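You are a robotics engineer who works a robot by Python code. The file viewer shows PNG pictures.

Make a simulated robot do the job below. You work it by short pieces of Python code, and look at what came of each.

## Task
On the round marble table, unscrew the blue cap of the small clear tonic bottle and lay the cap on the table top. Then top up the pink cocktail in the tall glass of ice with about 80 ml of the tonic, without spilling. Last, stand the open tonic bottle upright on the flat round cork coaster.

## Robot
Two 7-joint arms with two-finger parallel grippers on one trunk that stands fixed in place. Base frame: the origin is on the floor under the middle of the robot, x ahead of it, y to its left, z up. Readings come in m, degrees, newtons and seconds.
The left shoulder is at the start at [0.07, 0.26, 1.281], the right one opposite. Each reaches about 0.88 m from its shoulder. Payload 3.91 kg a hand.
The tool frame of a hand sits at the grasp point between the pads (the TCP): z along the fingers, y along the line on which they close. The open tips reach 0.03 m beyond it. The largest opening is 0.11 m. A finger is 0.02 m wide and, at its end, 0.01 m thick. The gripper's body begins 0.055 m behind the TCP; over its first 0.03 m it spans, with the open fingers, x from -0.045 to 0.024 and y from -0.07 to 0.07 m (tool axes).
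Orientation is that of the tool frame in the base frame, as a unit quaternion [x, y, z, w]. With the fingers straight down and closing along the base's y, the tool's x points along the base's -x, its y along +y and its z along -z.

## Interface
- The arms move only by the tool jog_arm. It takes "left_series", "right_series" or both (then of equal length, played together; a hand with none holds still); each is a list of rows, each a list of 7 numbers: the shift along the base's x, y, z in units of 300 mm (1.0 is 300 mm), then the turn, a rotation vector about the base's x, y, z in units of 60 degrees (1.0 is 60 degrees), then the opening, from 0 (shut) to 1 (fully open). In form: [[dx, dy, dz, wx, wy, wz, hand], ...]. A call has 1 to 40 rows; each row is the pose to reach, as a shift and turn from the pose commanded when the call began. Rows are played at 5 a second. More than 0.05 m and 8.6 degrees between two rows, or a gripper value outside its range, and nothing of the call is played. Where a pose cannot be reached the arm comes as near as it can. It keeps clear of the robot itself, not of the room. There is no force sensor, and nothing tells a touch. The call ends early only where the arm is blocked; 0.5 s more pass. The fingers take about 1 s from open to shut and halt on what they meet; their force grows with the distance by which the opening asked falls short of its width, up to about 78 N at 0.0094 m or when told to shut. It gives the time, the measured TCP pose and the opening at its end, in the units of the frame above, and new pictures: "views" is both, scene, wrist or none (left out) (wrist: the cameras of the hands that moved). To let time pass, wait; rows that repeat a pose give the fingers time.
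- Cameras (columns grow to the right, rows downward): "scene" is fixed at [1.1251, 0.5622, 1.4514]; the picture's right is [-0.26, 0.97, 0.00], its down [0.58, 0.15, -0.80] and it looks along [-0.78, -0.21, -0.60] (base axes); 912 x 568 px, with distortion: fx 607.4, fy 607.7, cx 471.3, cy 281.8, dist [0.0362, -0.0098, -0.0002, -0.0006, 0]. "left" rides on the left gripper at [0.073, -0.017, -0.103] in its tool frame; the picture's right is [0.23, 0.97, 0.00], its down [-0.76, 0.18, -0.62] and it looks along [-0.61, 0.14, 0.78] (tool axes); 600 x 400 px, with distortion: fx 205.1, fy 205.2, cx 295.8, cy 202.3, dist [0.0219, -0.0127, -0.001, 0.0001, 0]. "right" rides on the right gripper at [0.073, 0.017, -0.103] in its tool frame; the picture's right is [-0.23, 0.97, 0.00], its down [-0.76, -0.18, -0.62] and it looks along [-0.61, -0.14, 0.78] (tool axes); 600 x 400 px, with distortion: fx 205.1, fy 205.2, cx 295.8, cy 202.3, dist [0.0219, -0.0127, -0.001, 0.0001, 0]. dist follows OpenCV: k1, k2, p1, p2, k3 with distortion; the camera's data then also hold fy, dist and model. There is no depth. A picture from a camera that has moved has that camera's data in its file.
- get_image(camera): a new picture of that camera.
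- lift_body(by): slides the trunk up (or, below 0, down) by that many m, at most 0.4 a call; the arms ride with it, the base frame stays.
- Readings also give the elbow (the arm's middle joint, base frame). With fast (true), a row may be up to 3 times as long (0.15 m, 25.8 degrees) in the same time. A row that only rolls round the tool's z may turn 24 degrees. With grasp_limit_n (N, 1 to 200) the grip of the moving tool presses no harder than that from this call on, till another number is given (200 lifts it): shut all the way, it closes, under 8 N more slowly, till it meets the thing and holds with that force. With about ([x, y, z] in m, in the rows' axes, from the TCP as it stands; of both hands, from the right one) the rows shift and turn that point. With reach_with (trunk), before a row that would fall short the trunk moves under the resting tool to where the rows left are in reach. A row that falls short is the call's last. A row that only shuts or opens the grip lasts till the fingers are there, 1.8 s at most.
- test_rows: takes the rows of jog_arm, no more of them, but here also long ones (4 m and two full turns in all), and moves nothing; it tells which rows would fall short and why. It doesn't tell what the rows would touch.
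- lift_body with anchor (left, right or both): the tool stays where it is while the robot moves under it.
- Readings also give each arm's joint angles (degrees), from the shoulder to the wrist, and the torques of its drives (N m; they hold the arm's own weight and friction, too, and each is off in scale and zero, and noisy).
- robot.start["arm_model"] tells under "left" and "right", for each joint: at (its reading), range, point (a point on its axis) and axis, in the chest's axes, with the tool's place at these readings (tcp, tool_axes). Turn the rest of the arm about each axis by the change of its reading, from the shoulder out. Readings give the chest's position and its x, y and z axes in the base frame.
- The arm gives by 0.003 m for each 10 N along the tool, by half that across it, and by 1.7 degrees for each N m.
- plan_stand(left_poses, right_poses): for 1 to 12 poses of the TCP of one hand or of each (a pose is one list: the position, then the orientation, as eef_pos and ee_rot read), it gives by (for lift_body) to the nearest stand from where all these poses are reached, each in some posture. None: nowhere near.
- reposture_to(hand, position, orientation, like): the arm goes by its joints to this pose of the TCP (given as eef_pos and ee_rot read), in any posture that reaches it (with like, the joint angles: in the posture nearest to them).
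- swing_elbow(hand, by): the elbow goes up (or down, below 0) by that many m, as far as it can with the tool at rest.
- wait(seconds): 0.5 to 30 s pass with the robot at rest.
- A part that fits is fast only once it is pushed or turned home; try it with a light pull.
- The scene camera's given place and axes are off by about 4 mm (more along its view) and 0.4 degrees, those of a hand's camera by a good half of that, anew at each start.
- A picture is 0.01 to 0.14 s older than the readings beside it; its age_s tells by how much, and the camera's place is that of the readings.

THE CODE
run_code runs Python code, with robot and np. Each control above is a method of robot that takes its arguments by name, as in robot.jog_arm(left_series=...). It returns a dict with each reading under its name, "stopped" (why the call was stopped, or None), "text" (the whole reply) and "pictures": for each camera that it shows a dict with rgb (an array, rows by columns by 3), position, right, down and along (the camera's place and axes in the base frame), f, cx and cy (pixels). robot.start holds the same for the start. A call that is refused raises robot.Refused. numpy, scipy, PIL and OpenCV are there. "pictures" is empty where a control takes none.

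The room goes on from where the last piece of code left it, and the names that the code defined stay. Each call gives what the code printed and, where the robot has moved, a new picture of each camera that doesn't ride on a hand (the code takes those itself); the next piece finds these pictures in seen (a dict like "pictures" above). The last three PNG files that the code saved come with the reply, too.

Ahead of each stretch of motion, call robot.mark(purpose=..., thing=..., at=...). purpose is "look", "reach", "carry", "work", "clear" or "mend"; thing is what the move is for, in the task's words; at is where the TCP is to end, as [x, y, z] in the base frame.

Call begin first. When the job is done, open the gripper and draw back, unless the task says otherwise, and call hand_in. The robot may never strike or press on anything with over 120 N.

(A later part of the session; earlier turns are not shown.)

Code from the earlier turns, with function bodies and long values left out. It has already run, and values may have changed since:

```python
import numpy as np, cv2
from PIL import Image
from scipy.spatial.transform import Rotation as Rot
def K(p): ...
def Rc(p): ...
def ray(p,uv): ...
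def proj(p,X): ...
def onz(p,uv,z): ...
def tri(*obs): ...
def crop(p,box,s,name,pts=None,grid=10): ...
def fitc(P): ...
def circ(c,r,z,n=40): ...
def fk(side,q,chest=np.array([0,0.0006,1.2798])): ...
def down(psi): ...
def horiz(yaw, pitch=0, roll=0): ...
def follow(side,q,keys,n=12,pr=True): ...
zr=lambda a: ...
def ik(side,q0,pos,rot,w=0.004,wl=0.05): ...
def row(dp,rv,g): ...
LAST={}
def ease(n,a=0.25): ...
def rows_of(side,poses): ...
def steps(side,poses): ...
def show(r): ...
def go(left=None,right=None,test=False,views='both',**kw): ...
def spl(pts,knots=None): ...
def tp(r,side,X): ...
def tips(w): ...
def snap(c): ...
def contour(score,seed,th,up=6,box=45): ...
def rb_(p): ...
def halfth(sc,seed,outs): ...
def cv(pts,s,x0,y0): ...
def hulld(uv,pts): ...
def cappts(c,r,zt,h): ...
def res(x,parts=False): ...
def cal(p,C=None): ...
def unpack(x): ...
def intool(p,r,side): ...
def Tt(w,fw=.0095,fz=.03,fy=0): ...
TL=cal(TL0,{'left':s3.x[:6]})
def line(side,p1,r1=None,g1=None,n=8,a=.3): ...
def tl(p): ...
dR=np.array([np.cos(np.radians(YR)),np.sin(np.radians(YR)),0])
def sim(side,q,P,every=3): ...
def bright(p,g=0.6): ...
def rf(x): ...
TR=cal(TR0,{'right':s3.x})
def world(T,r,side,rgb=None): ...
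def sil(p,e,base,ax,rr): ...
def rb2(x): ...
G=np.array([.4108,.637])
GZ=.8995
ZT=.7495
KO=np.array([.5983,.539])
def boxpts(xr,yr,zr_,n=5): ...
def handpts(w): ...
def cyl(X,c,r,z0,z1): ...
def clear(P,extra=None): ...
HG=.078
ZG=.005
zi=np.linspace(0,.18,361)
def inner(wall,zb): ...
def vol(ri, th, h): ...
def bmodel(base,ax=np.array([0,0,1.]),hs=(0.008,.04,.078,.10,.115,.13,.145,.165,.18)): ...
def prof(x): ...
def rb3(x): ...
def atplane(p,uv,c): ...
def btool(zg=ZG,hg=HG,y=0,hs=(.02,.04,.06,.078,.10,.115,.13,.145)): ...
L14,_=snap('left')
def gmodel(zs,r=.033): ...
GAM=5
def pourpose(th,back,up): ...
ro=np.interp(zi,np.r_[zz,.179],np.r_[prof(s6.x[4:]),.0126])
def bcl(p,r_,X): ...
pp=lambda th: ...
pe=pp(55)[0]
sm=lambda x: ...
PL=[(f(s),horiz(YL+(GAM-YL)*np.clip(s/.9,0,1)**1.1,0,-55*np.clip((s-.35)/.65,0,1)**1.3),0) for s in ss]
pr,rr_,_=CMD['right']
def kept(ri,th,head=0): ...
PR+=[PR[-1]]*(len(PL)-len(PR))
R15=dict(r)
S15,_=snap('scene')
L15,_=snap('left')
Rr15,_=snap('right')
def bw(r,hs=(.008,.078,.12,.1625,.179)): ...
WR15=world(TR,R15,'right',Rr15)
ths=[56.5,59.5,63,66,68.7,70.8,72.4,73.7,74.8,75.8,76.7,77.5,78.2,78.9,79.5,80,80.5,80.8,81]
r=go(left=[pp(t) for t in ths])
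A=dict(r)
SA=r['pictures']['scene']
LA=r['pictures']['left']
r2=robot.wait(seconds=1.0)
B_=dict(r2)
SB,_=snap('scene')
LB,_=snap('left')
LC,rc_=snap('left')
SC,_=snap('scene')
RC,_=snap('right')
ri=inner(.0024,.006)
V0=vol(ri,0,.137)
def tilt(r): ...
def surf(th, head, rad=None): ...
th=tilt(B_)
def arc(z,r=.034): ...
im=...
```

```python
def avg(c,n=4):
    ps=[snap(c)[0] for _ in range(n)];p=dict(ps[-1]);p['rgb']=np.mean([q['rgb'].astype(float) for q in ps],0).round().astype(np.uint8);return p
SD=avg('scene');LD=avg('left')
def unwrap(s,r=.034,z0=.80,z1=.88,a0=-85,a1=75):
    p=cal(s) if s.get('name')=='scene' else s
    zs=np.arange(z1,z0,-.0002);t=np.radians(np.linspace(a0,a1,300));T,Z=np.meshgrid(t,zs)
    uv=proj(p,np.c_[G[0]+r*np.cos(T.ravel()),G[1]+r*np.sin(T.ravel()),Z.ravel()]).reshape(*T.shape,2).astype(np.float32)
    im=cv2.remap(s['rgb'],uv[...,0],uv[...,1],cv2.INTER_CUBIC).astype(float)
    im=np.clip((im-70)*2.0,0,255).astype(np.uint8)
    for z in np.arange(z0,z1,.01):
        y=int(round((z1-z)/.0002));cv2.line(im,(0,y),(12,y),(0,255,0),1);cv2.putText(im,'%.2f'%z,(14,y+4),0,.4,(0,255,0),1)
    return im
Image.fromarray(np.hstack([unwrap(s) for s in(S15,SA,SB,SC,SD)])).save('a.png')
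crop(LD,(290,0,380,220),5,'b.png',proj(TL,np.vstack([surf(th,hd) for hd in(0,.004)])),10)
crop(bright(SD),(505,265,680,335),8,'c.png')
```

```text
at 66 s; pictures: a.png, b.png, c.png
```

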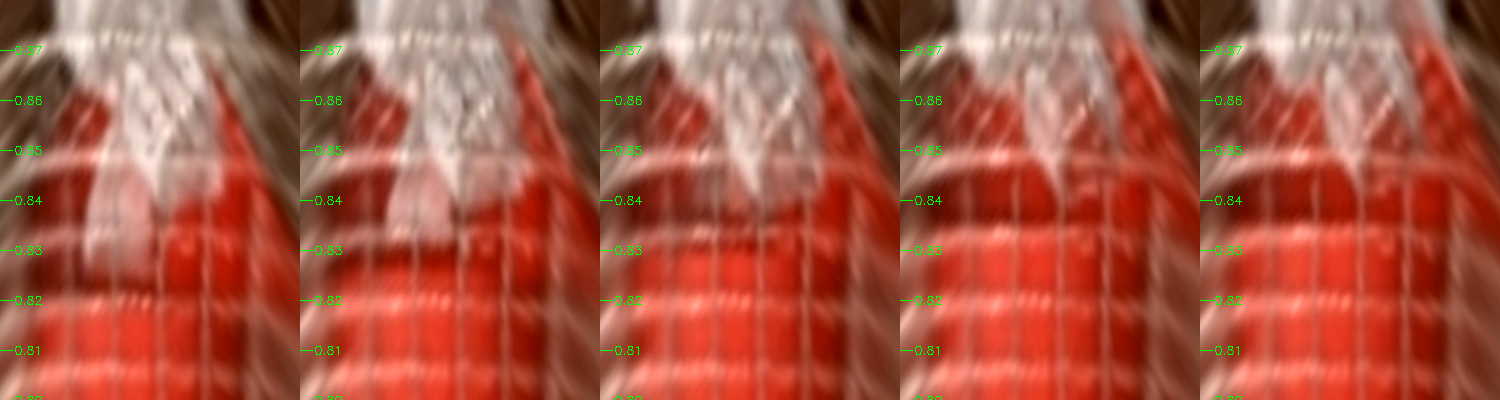

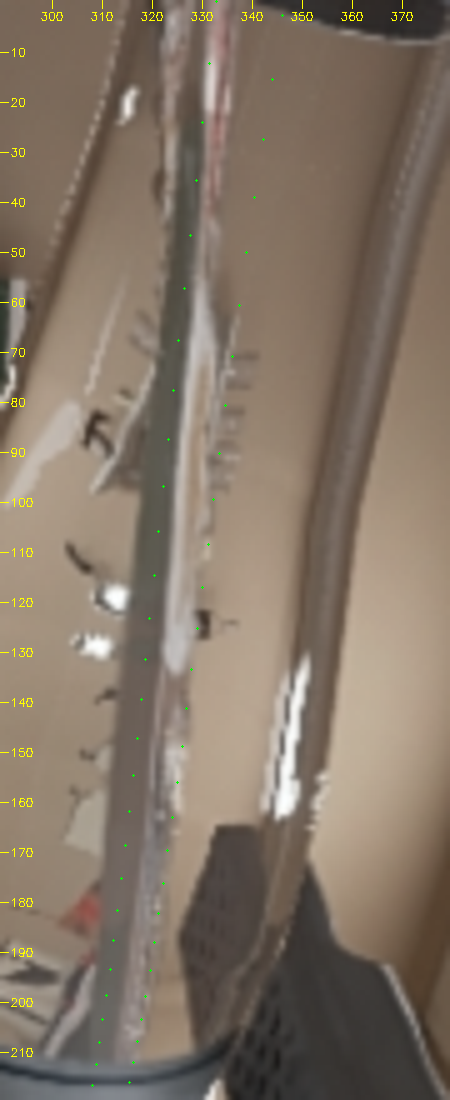

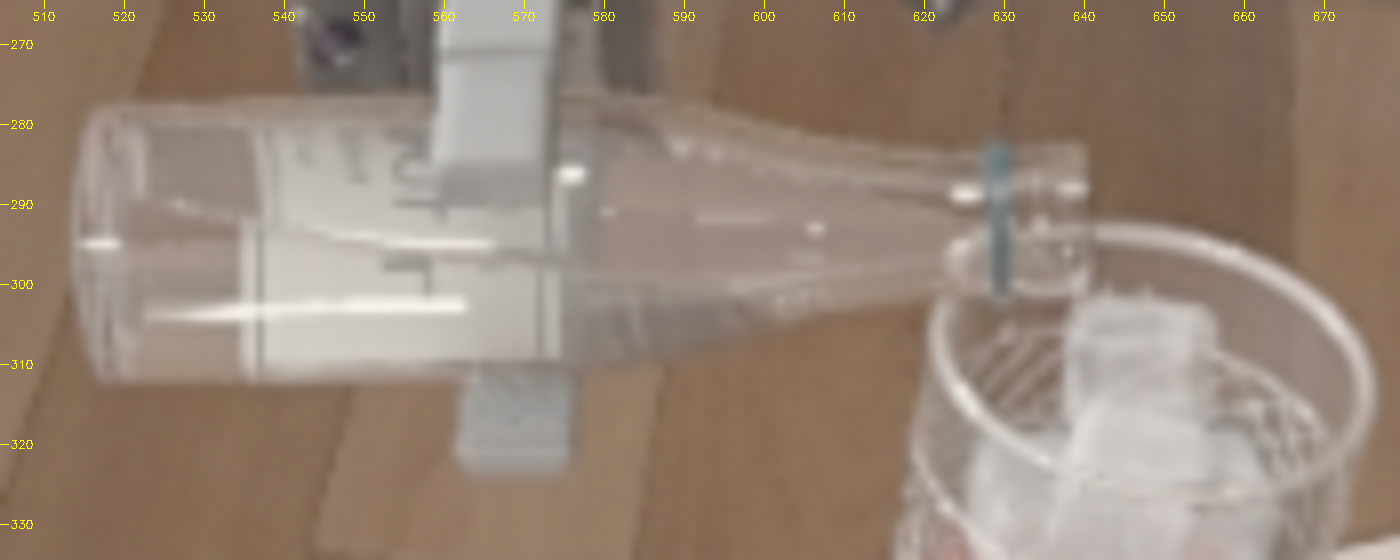

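```python
r=go(left=[pp(t) for t in(81.3,81.8,82.3,82.8,83.1,83.3)])
E=dict(r);SE=r['pictures']['scene'];SE['name']='scene';LE=r['pictures']['left']
r2=robot.wait(seconds=3.0);F=dict(r2);SF=avg('scene',3);LF=avg('left',3);print(r2['t'],tilt(E),tilt(F))
Image.fromarray(np.hstack([unwrap(s) for s in(S15,SD,SE,SF)])).save('a.png')
crop(LF,(290,0,380,220),5,'b.png',proj(TL,np.vstack([surf(tilt(F),hd) for hd in(0,.004)])),10)
crop(bright(SF),(505,265,690,410),7,'c.png')
```

```text
left 6 rows; max step [0.001 0.5  ]
left [0.4143, 0.5224, 0.913] err mm [-1.4 -1.1 -1.1] deg [ 0.2 -0.1 -0. ] w 0.051 q [-10.7, 66.1, -56.5, 101.0, 68.8, -4.1, -40.8] tq [6.56, 15.7, 7.72, 0.93, 3.07, 0.54, -0.11] elbow [0.0552, 0.5945, 1.1047]
right [0.4227, 0.1944, 0.8868] err mm [-0.7  0.1  0.1] deg [-0.2  0.1  0.2] w 0.0661 q [44.2, 6.1, -102.9, 77.4, 20.2, 11.0, -131.1] tq [18.36, -4.65, 5.94, 5.33, 1.6, 0.76, -0.09] elbow [0.3281, -0.2697, 1.0044]
t 71.0 stopped None chest [0.0005, 0.001, 1.281]
74.1 83.0640190133032 83.17327553955577
at 74 s; pictures: scene, a.png, b.png, c.png
```

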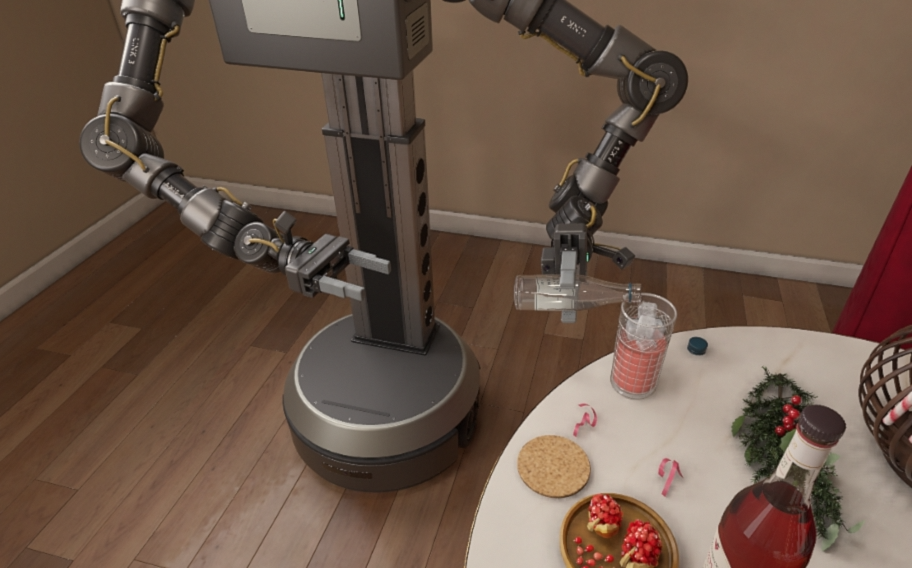

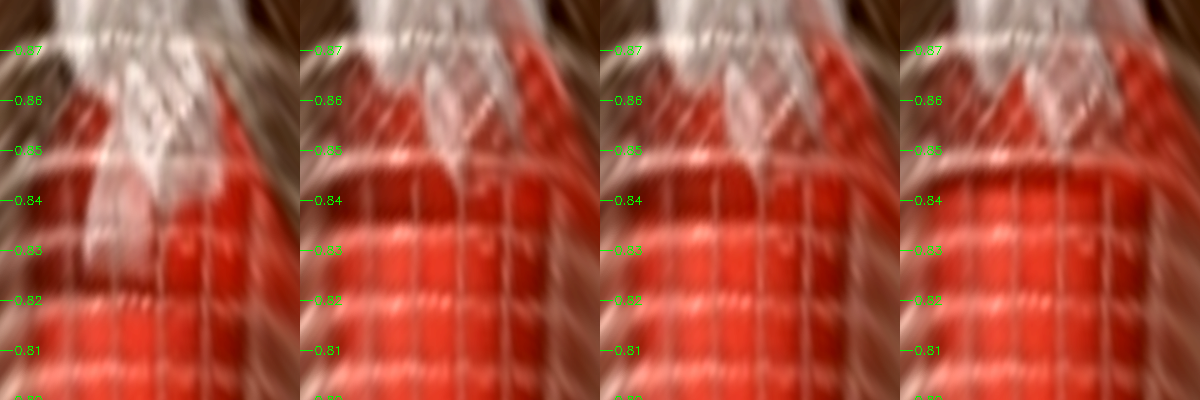

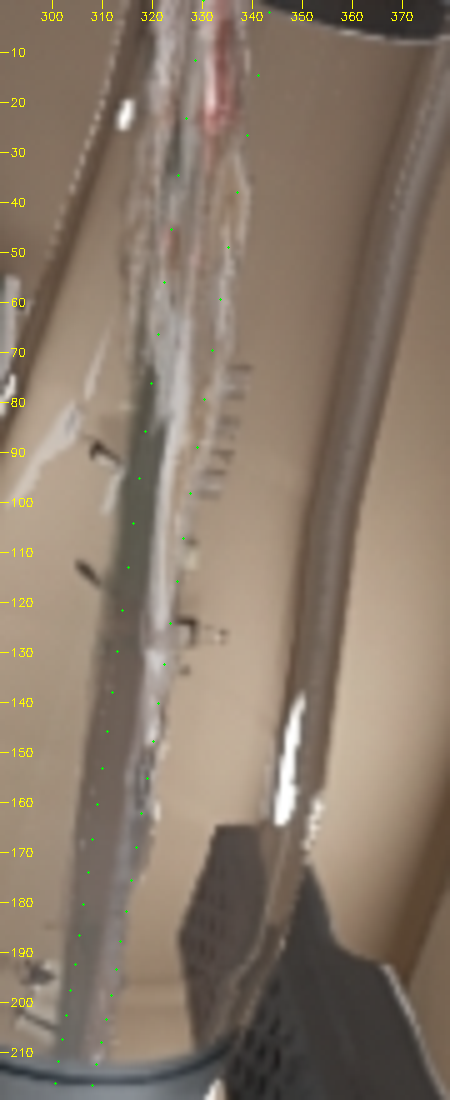

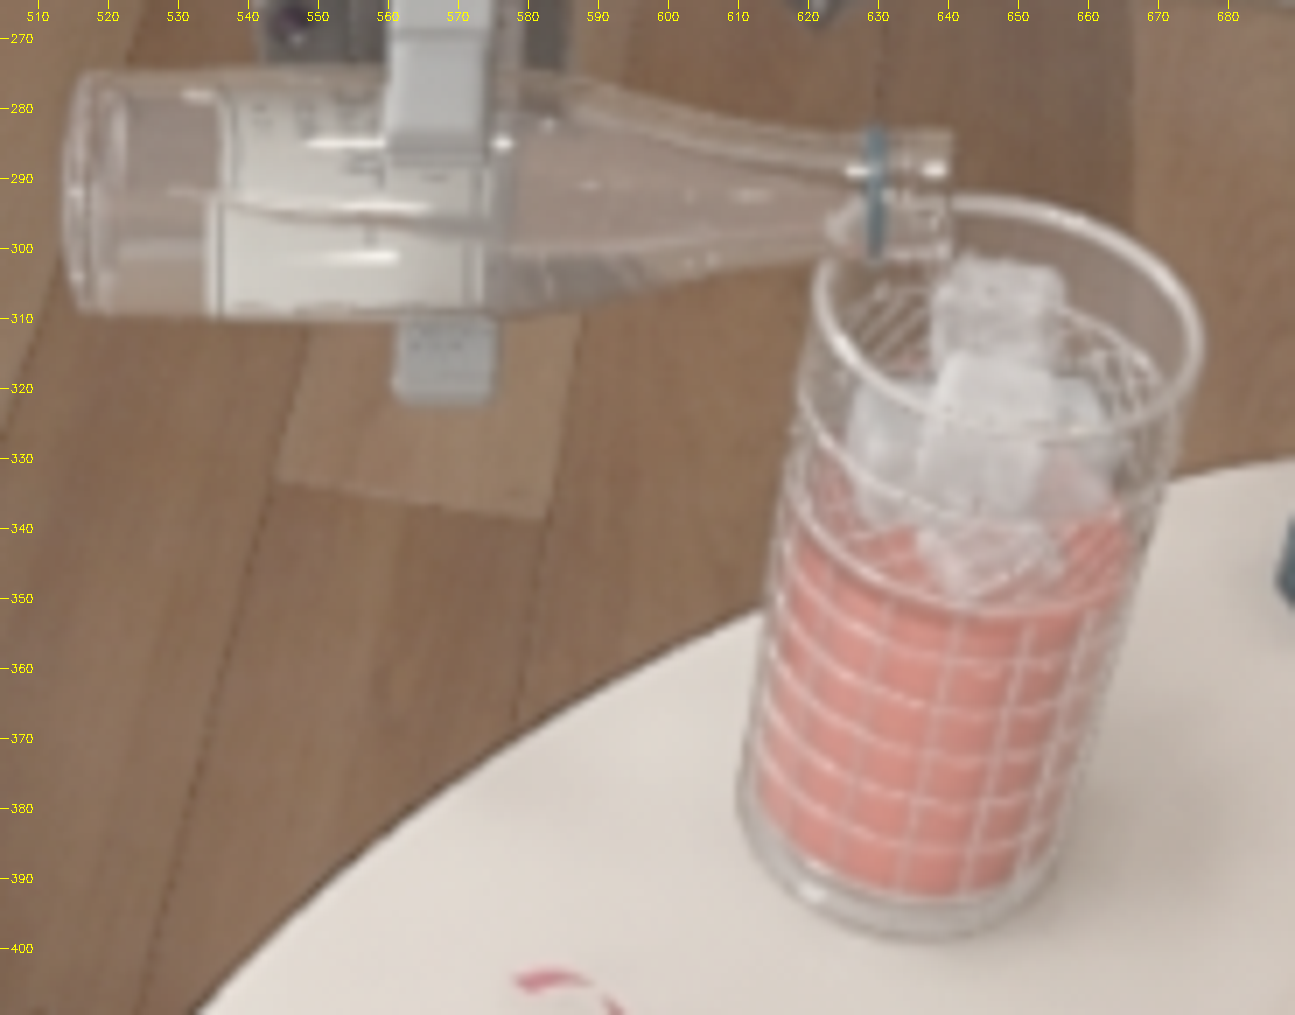

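```python
SG=avg('scene',3);LG=avg('left',3)
Image.fromarray(np.hstack([unwrap(s) for s in(S15,SD,SF,SG)])).save('a.png')
def side(p,th):
    # resample the near inner wall: columns = height above the model lip, rows = place along the bottle
    t=np.radians(th);zs=np.linspace(.16,.088,420);hd=np.linspace(-.008,.010,360);Hd,Z=np.meshgrid(hd,zs)
    h=.179*np.cos(t)-ri[-1]*np.sin(t)+Hd;x=(Z*np.cos(t)-h)/np.sin(t);r_=np.interp(Z,zi,ri);w=np.sqrt(np.maximum(r_**2-x**2,0))
    uv=proj(TL,np.c_[(Z-HG).ravel(),-x.ravel()+.0004,(ZG-w).ravel()]).reshape(*Z.shape,2).astype(np.float32)
    im=cv2.remap(p['rgb'],uv[...,0],uv[...,1],cv2.INTER_CUBIC).copy()
    for k in range(-6,10,2):
        X=int((k+8)*20);cv2.line(im,(X,0),(X,10),(0,255,0),1);cv2.line(im,(X,410),(X,420),(0,255,0),1);cv2.putText(im,str(k),(X-5,24),0,.4,(0,255,0),1)
    return im
Image.fromarray(np.hstack([side(LB,80.92),side(LD,80.92),side(LF,83.17),side(LG,83.17)])).save('b.png')
im1=crop(L14,(285,50,375,100),12,'c.png');im2=crop(L15,(295,20,385,110),12,'c.png');Image.fromarray(np.vstack([im1,im2])).save('c.png')
print({hd:round(V0-kept(ri,83.17,hd/1000),1) for hd in(0,1,2,3,4)})
```

```text
{0: np.float64(81.2), 1: np.float64(75.0), 2: np.float64(68.7), 3: np.float64(62.4), 4: np.float64(56.2)}
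at 79 s; pictures: a.png, b.png, c.png
```

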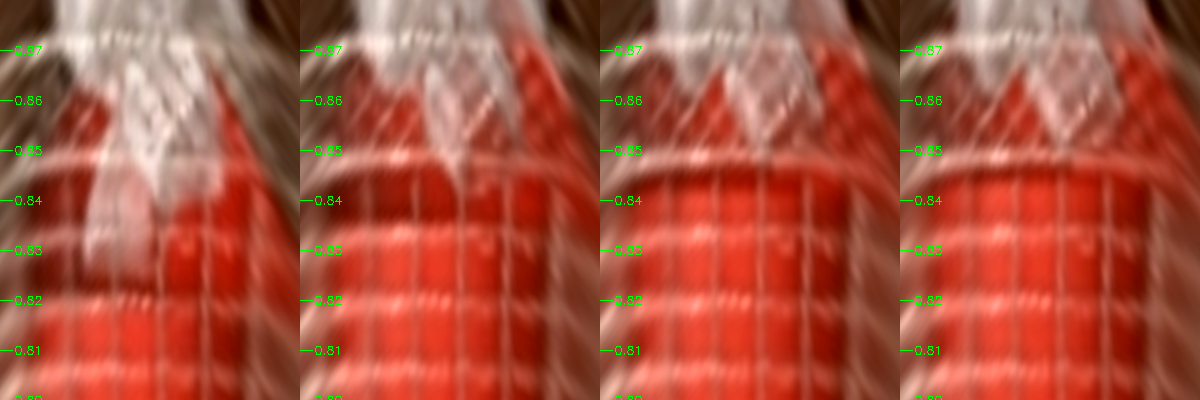

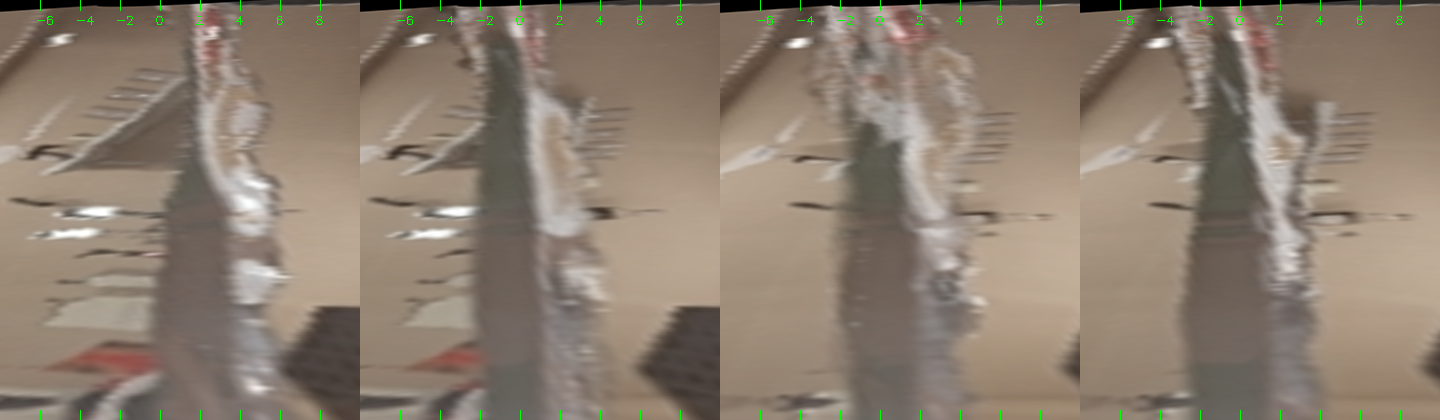

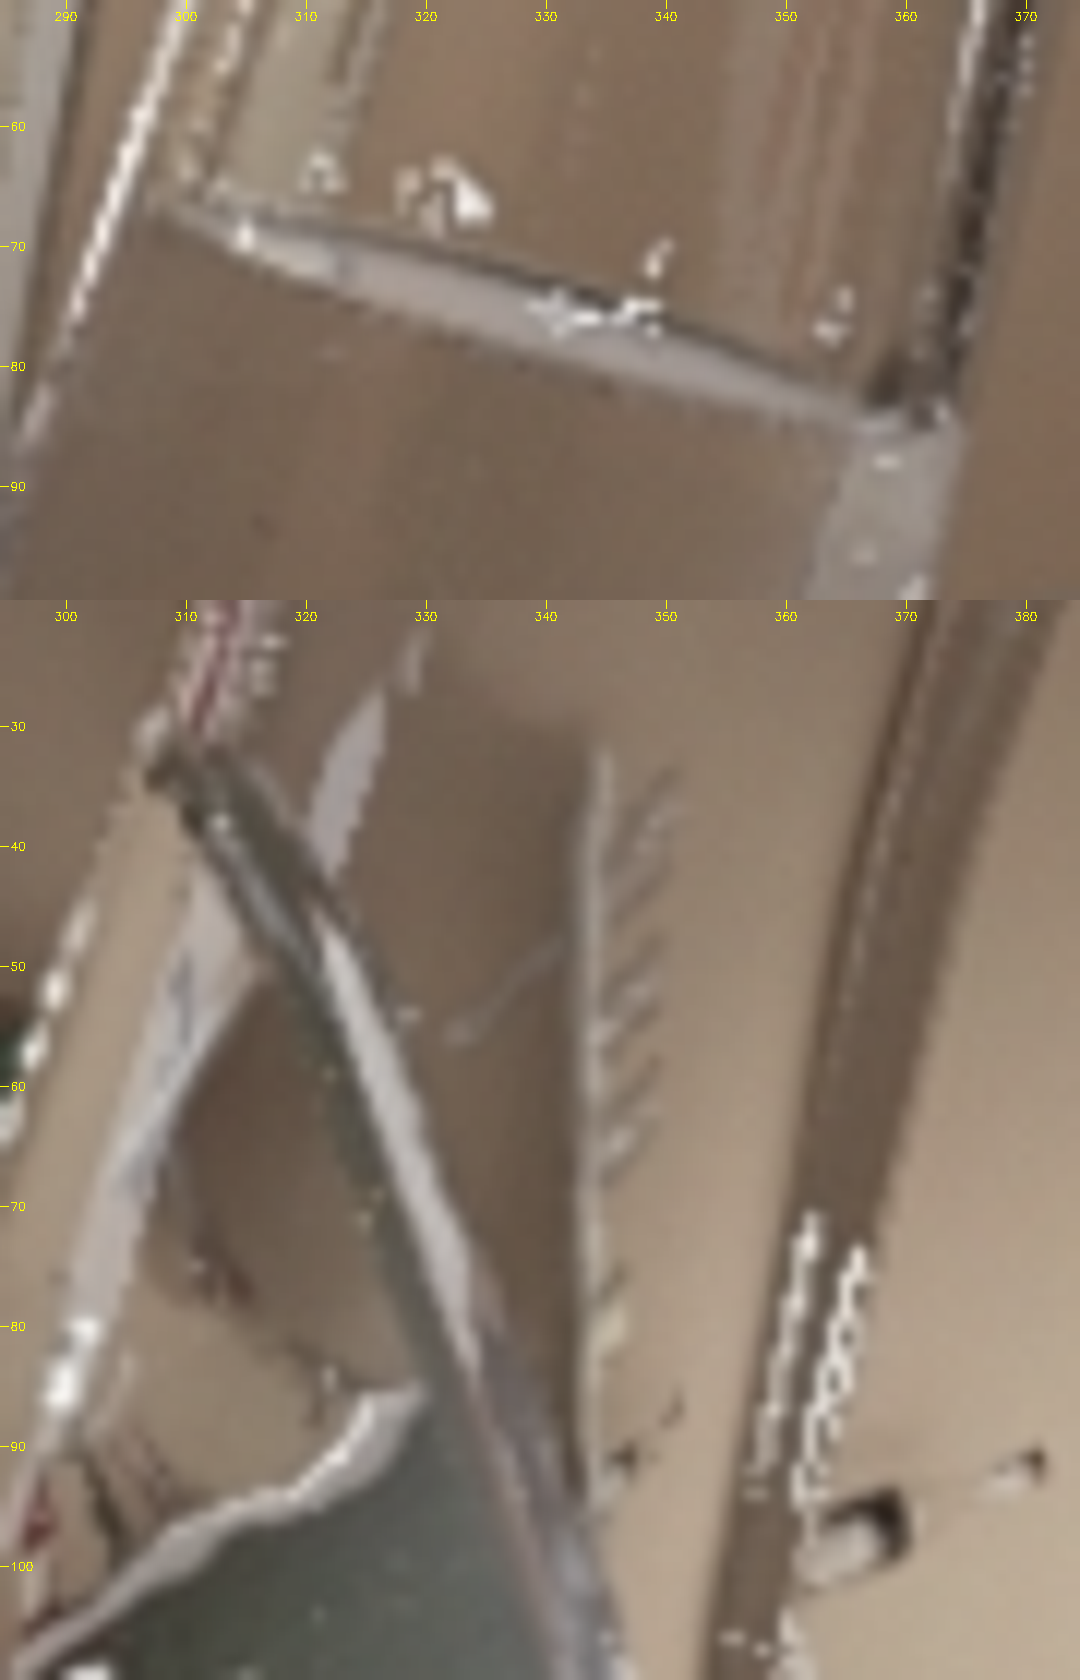

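```python
YC=38;dC=np.array([np.cos(np.radians(YC)),np.sin(np.radians(YC)),0])
KZ=ZT+.0047
place=np.r_[KO,KZ+HG]-ZG*dC
back=[pp(t) for t in(83,80,75.5,70,64.5,59.5,55)]
pe=pp(55)[0]
f=spl([pe,[.44,.497,.885],[.52,.505,.875],place+[-.012,-.006,.03],place+[0,0,.016]],[0,.25,.6,.88,1])
ss=np.sin(np.linspace(0,1,19)[1:]*np.pi/2)
PC=[(f(s),horiz(GAM+(YC-GAM)*np.clip((s-.1)/.85,0,1),0,-55*np.clip(1-s/.85,0,1)**1.3),0) for s in ss]
clear(PC,bcl)
go(left=back+PC+[(place,horiz(YC),0)],test=True)
q=sim('left',np.array(LAST['left_joint angles']),back+PC+[(place,horiz(YC),0)],4)
r=go(left=[pp(t) for t in(83.6,83.9,84.2)],views='none')
r2=robot.wait(seconds=3.0);Hh=dict(r2);SH,_=snap('scene');LH,_=snap('left')
r=go(left=back)
I=dict(r);SI=avg('scene',2);LI=avg('left',2)
print(tilt(Hh))
Image.fromarray(np.hstack([unwrap(s) for s in(S15,SG,SH,SI)])).save('a.png')
Image.fromarray(np.hstack([side(LG,83.17),side(LH,tilt(Hh))])).save('b.png')
crop(bright(SI),(505,255,690,410),6,'c.png')
```

```text
0 [0.422 0.504 0.89 ] glass 0.046 table 0.075 lantern 0.312 bottle-glass 0.042 bottle low 0.821 lip [ 0.009 -0.051  0.051]
1 [0.431 0.499 0.887] glass 0.047 table 0.071 lantern 0.325 bottle-glass 0.054 bottle low 0.813 lip [ 0.015 -0.064  0.057]
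2 [0.441 0.497 0.885] glass 0.047 table 0.068 lantern 0.336 bottle-glass 0.064 bottle low 0.807 lip [ 0.023 -0.075  0.063]
3 [0.456 0.498 0.882] glass 0.044 table 0.064 lantern 0.336 bottle-glass 0.071 bottle low 0.803 lip [ 0.036 -0.083  0.067]
4 [0.475 0.499 0.88 ] glass 0.042 table 0.063 lantern 0.336 bottle-glass 0.081 bottle low 0.799 lip [ 0.055 -0.09   0.07 ]
5 [0.495 0.502 0.878] glass 0.044 table 0.064 lantern 0.337 bottle-glass 0.091 bottle low 0.797 lip [ 0.075 -0.096  0.072]
6 [0.514 0.504 0.876] glass 0.049 table 0.067 lantern 0.338 bottle-glass 0.102 bottle low 0.795 lip [ 0.095 -0.101  0.073]
7 [0.53  0.507 0.873] glass 0.055 table 0.069 lantern 0.339 bottle-glass 0.111 bottle low 0.793 lip [ 0.112 -0.104  0.072]
8 [0.546 0.513 0.871] glass 0.060 table 0.070 lantern 0.338 bottle-glass 0.120 bottle low 0.791 lip [ 0.13  -0.104  0.071]
9 [0.561 0.519 0.869] glass 0.066 table 0.071 lantern 0.337 bottle-glass 0.127 bottle low 0.790 lip [ 0.146 -0.102  0.07 ]
10 [0.572 0.525 0.866] glass 0.070 table 0.071 lantern 0.336 bottle-glass 0.134 bottle low 0.788 lip [ 0.159 -0.099  0.067]
11 [0.58  0.529 0.863] glass 0.075 table 0.069 lantern 0.334 bottle-glass 0.138 bottle low 0.785 lip [ 0.168 -0.097  0.065]
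12 [0.586 0.531 0.86 ] glass 0.078 table 0.065 lantern 0.333 bottle-glass 0.142 bottle low 0.782 lip [ 0.173 -0.094  0.061]
13 [0.589 0.533 0.856] glass 0.080 table 0.062 lantern 0.332 bottle-glass 0.144 bottle low 0.778 lip [ 0.176 -0.092  0.058]
14 [0.592 0.535 0.853] glass 0.081 table 0.058 lantern 0.331 bottle-glass 0.145 bottle low 0.775 lip [ 0.178 -0.091  0.054]
15 [0.593 0.535 0.85 ] glass 0.082 table 0.056 lantern 0.331 bottle-glass 0.146 bottle low 0.772 lip [ 0.18  -0.09   0.052]
16 [0.594 0.536 0.849] glass 0.082 table 0.054 lantern 0.330 bottle-glass 0.147 bottle low 0.771 lip [ 0.181 -0.09   0.05 ]
17 [0.594 0.536 0.848] glass 0.082 table 0.054 lantern 0.330 bottle-glass 0.147 bottle low 0.770 lip [ 0.181 -0.09   0.05 ]
left 26 rows; max step [0.02  7.487]
every row is in reach
0 [0.416 0.523 0.914] [-11.  66. -56. 101.  68.  -4. -41.] [0.05 0.6  1.1 ] 0.0
4 [0.416 0.522 0.895] [-10.  64. -57.  97.  68.  -3. -58.] [0.05 0.59 1.09] 0.0
8 [0.431 0.499 0.887] [ -7.  59. -58.  98.  68.  -6. -87.] [0.06 0.57 1.06] 0.0
12 [0.495 0.502 0.878] [   3.   49.  -55.   92.   67.  -18. -117.] [0.1  0.53 1.02] 0.0
16 [0.561 0.519 0.869] [  13.   40.  -54.   77.   65.  -24. -132.] [0.16 0.49 0.99] 0.0
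20 [0.589 0.533 0.856] [  18.   34.  -52.   65.   64.  -25. -133.] [0.19 0.45 0.98] 0.0
24 [0.594 0.536 0.848] [  19.   32.  -51.   61.   63.  -24. -132.] [0.2  0.44 0.97] 0.0
25 [0.594 0.536 0.832] [  20.   30.  -51.   56.   62.  -21. -129.] [0.2  0.43 0.97] 0.0
left 3 rows; max step [0.  0.3]
left [0.4148, 0.5228, 0.9165] err mm [-0.9 -0.7  1. ] deg [ 0.1 -0.1 -0.1] w 0.051 q [-10.9, 66.4, -56.4, 101.3, 68.9, -4.2, -39.8] tq [5.48, 16.61, 7.41, 1.46, 3.08, 0.57, -0.08] elbow [0.0538, 0.5954, 1.1052]
right [0.4227, 0.1944, 0.8868] err mm [-0.7  0.1  0.1] deg [-0.1  0.1  0.3] w 0.0661 q [44.2, 6.1, -102.9, 77.4, 20.2, 11.0, -131.1] tq [18.37, -4.75, 5.76, 5.4, 1.58, 0.76, -0.09] elbow [0.3281, -0.2697, 1.0044]
t 84.6 stopped None chest [0.0004, 0.0009, 1.281]
left 7 rows; max step [0.006 5.5  ]
left [0.416, 0.5115, 0.8935] err mm [-0.7 -0.8  0.3] deg [-0.2 -0.1 -0.2] w 0.0509 q [-8.8, 62.9, -58.6, 97.9, 68.9, -3.2, -69.1] tq [6.28, 15.92, 7.32, 1.49, 3.2, 0.57, -0.15] elbow [0.0553, 0.5833, 1.0818]
right [0.4227, 0.1943, 0.8868] err mm [-0.7 -0.   0.1] deg [-0.1  0.   0.2] w 0.0661 q [44.2, 6.1, -102.9, 77.4, 20.2, 11.0, -131.1] tq [18.36, -4.59, 5.76, 5.48, 1.58, 0.73, -0.12] elbow [0.3281, -0.2697, 1.0044]
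t 89.6 stopped None chest [0.0005, 0.0008, 1.281]
84.09237807166572
at 90 s; pictures: scene, a.png, b.png, c.png
```

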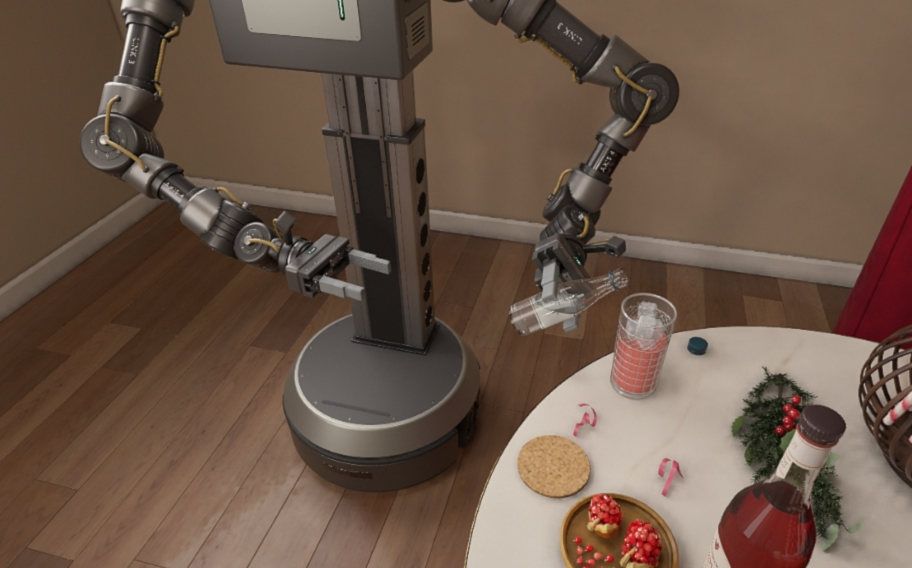

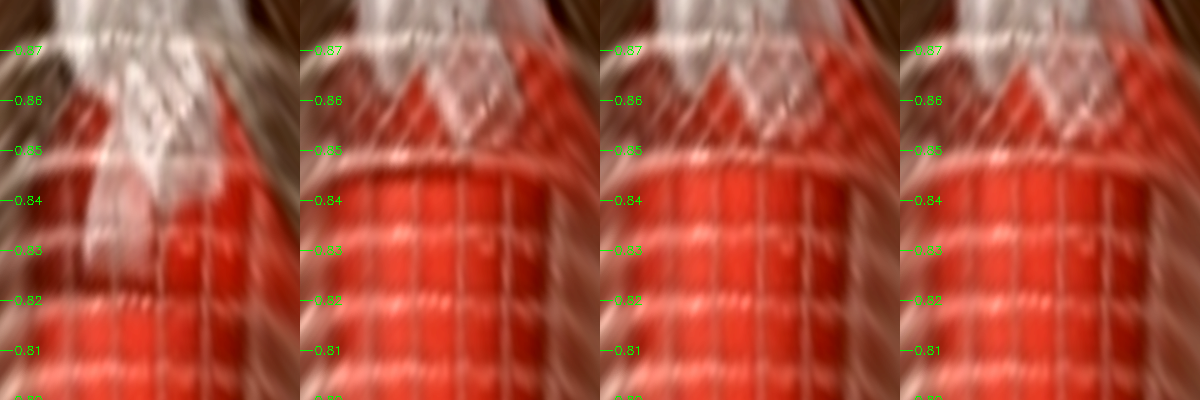

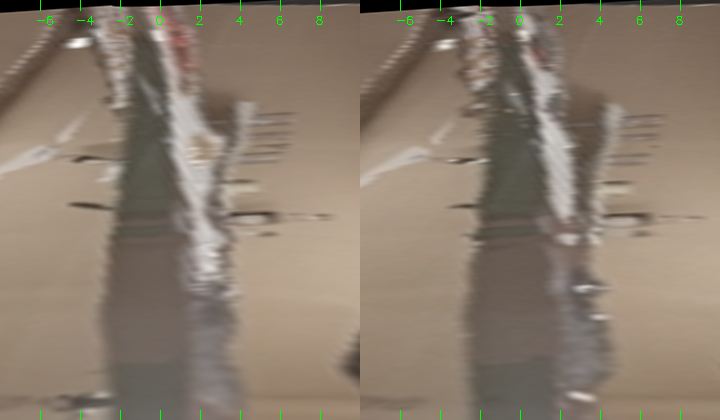

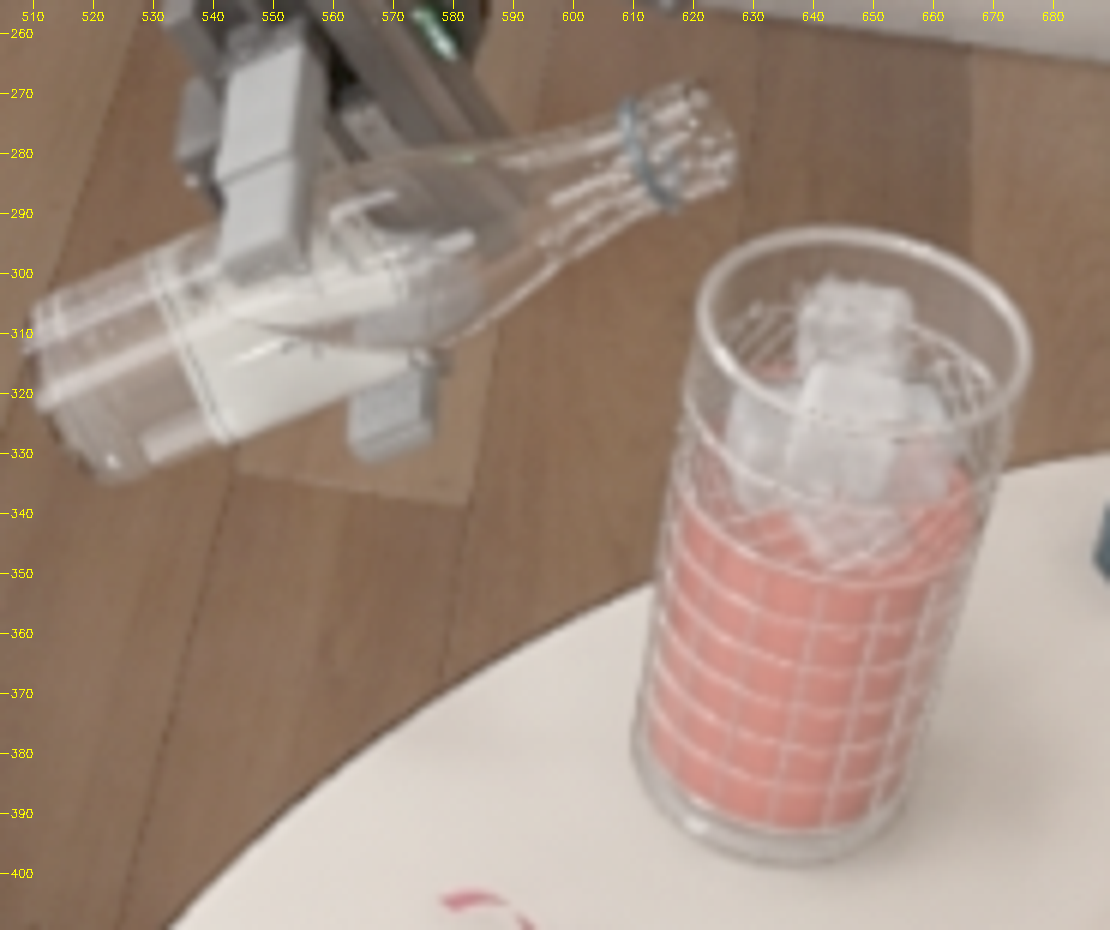

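```python
from scipy.optimize import brentq
LJ=avg('left',3);SJ=avg('scene',3);thI=tilt(I)
def ring(th,V,both=False):
    t=np.radians(th);h=brentq(lambda h:vol(ri,th,h)-V,-.03,.19);out=[]
    for a in np.radians(np.arange(0,360,6)):
        z=brentq(lambda z:z*np.cos(t)-np.interp(z,zi,np.maximum(ro-.0024,.0098))*np.cos(a)*np.sin(t)-h,-.1,.3);r_=np.interp(z,zi,ri)
        out.append([z-HG,-r_*np.cos(a),ZG+r_*np.sin(a)])
    return np.array(out)
rings=[ring(thI,V0-v) for v in(65,80,95)]
im1=crop(LJ,(245,100,365,240),6,'a.png');im2=crop(LJ,(245,100,365,240),6,'a.png',proj(TL,np.vstack([x[30:] for x in rings])+[0,.0004,0]))
Image.fromarray(np.hstack([im1,im2])).save('a.png')
q=bright(cal(SJ))
im1=crop(q,(505,260,635,340),9,'b.png');im2=crop(q,(505,260,635,340),9,'b.png',proj(q,np.vstack([tp(I,'left',rings[1]),bw(I,(.008,.1625))])))
Image.fromarray(np.vstack([im1,im2])).save('b.png')
```

```text
at 91 s; pictures: a.png, b.png
```

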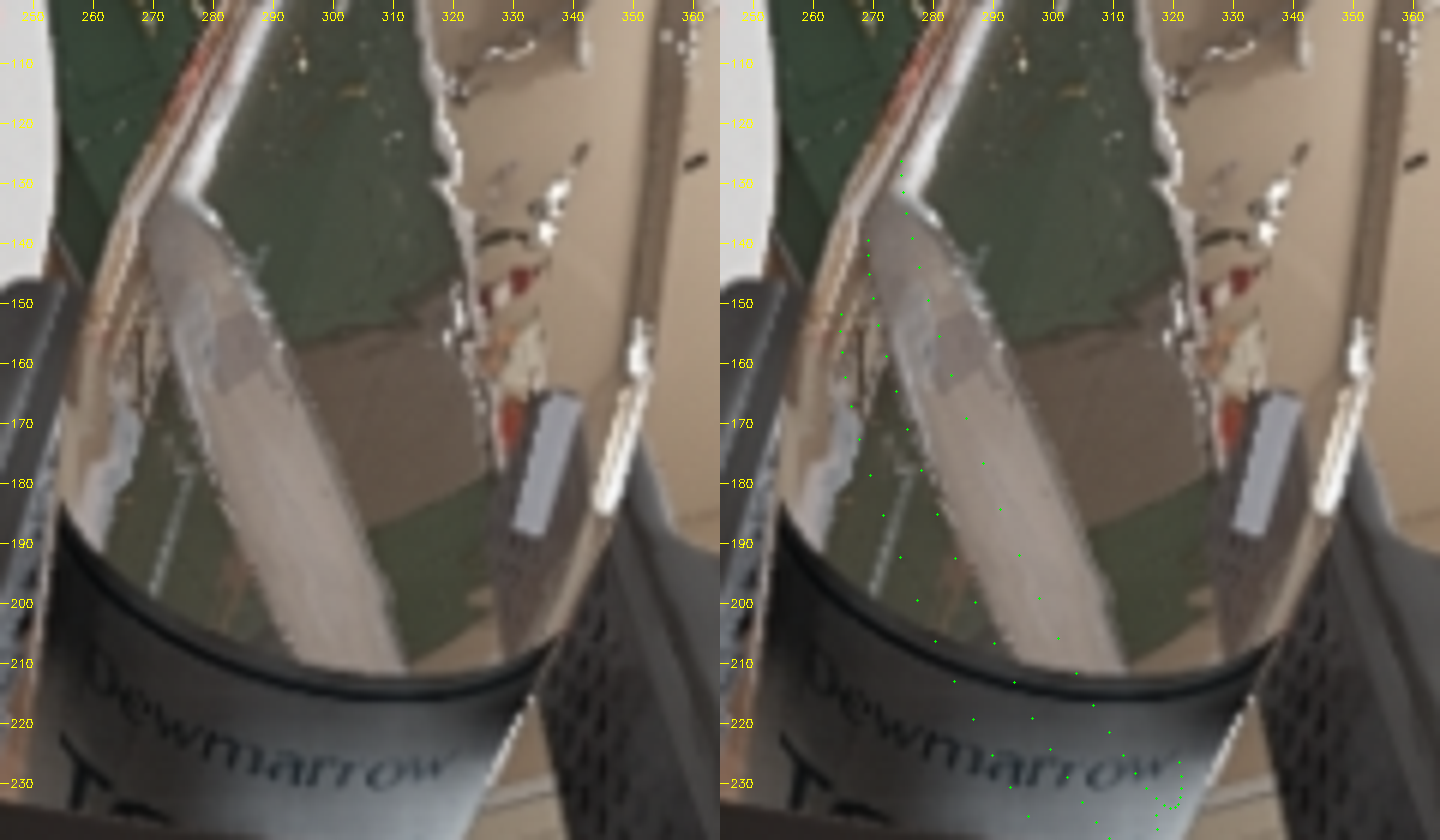

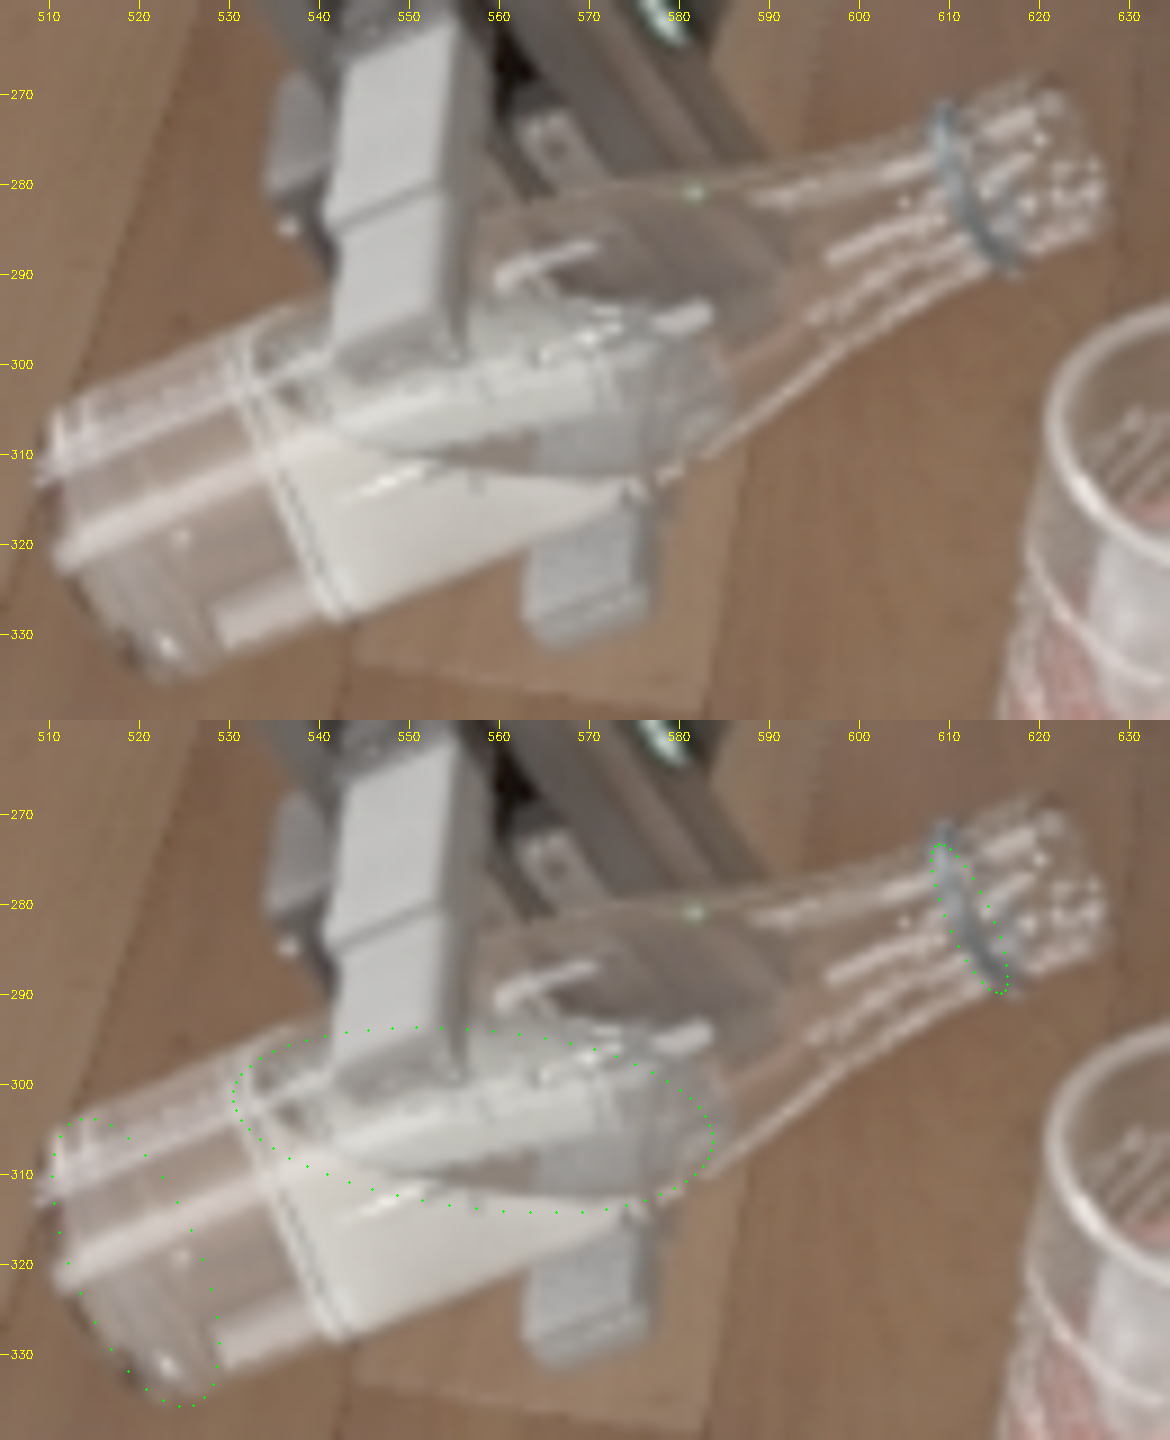

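```python
ss=ease(21,.25)
PC=[(f(s),horiz(GAM+(YC-GAM)*np.clip((s-.1)/.85,0,1),0,-55*np.clip(1-s/.85,0,1)**1.3),0) for s in ss]
go(left=PC,test=True)
robot.mark(purpose='carry',thing='open tonic bottle, to the cork coaster',at=list(place))
r=go(left=PC)
Kk=dict(r);SK=avg('scene',3);LK=avg('left',2);RK=avg('right',2)
q=bright(cal(SK))
crop(q,(490,335,630,510),6,'a.png',proj(q,np.vstack([bw(Kk,(.004,.1625)),circ(KO,.05,KZ),tp(Kk,'left',ring(0.01,V0-80))[::2]])))
WRK=world(TR,Kk,'right',RK)
crop(WRK,(290,40,410,170),8,'b.png',proj(WRK,np.vstack([bw(Kk,(.004,.1625)),circ(KO,.05,KZ)])))
Image.fromarray(LK['rgb']).resize((1200,800),Image.LANCZOS).save('c.png')
```

```text
left 21 rows; max step [0.016 5.031]
every row is in reach
left 21 rows; max step [0.016 5.031]
left [0.5937, 0.5352, 0.8475] err mm [-0.7 -0.7 -0.7] deg [-0.1 -0.1  0. ] w 0.0509 q [19.9, 33.1, -53.7, 61.0, 64.3, -24.9, -130.2] tq [17.72, 9.85, 6.88, 1.16, 2.63, 0.68, -0.09] elbow [0.1992, 0.4464, 0.9774]
right [0.4229, 0.1944, 0.8867] err mm [-0.5  0.1  0. ] deg [-0.1  0.1  0.1] w 0.0661 q [44.2, 6.1, -102.9, 77.4, 20.2, 11.1, -131.1] tq [18.38, -4.91, 5.89, 5.38, 1.56, 0.81, -0.08] elbow [0.3281, -0.2697, 1.0044]
t 95.9 stopped None chest [0.0007, 0.0009, 1.2815]
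at 96 s; pictures: scene, a.png, b.png, c.png
```

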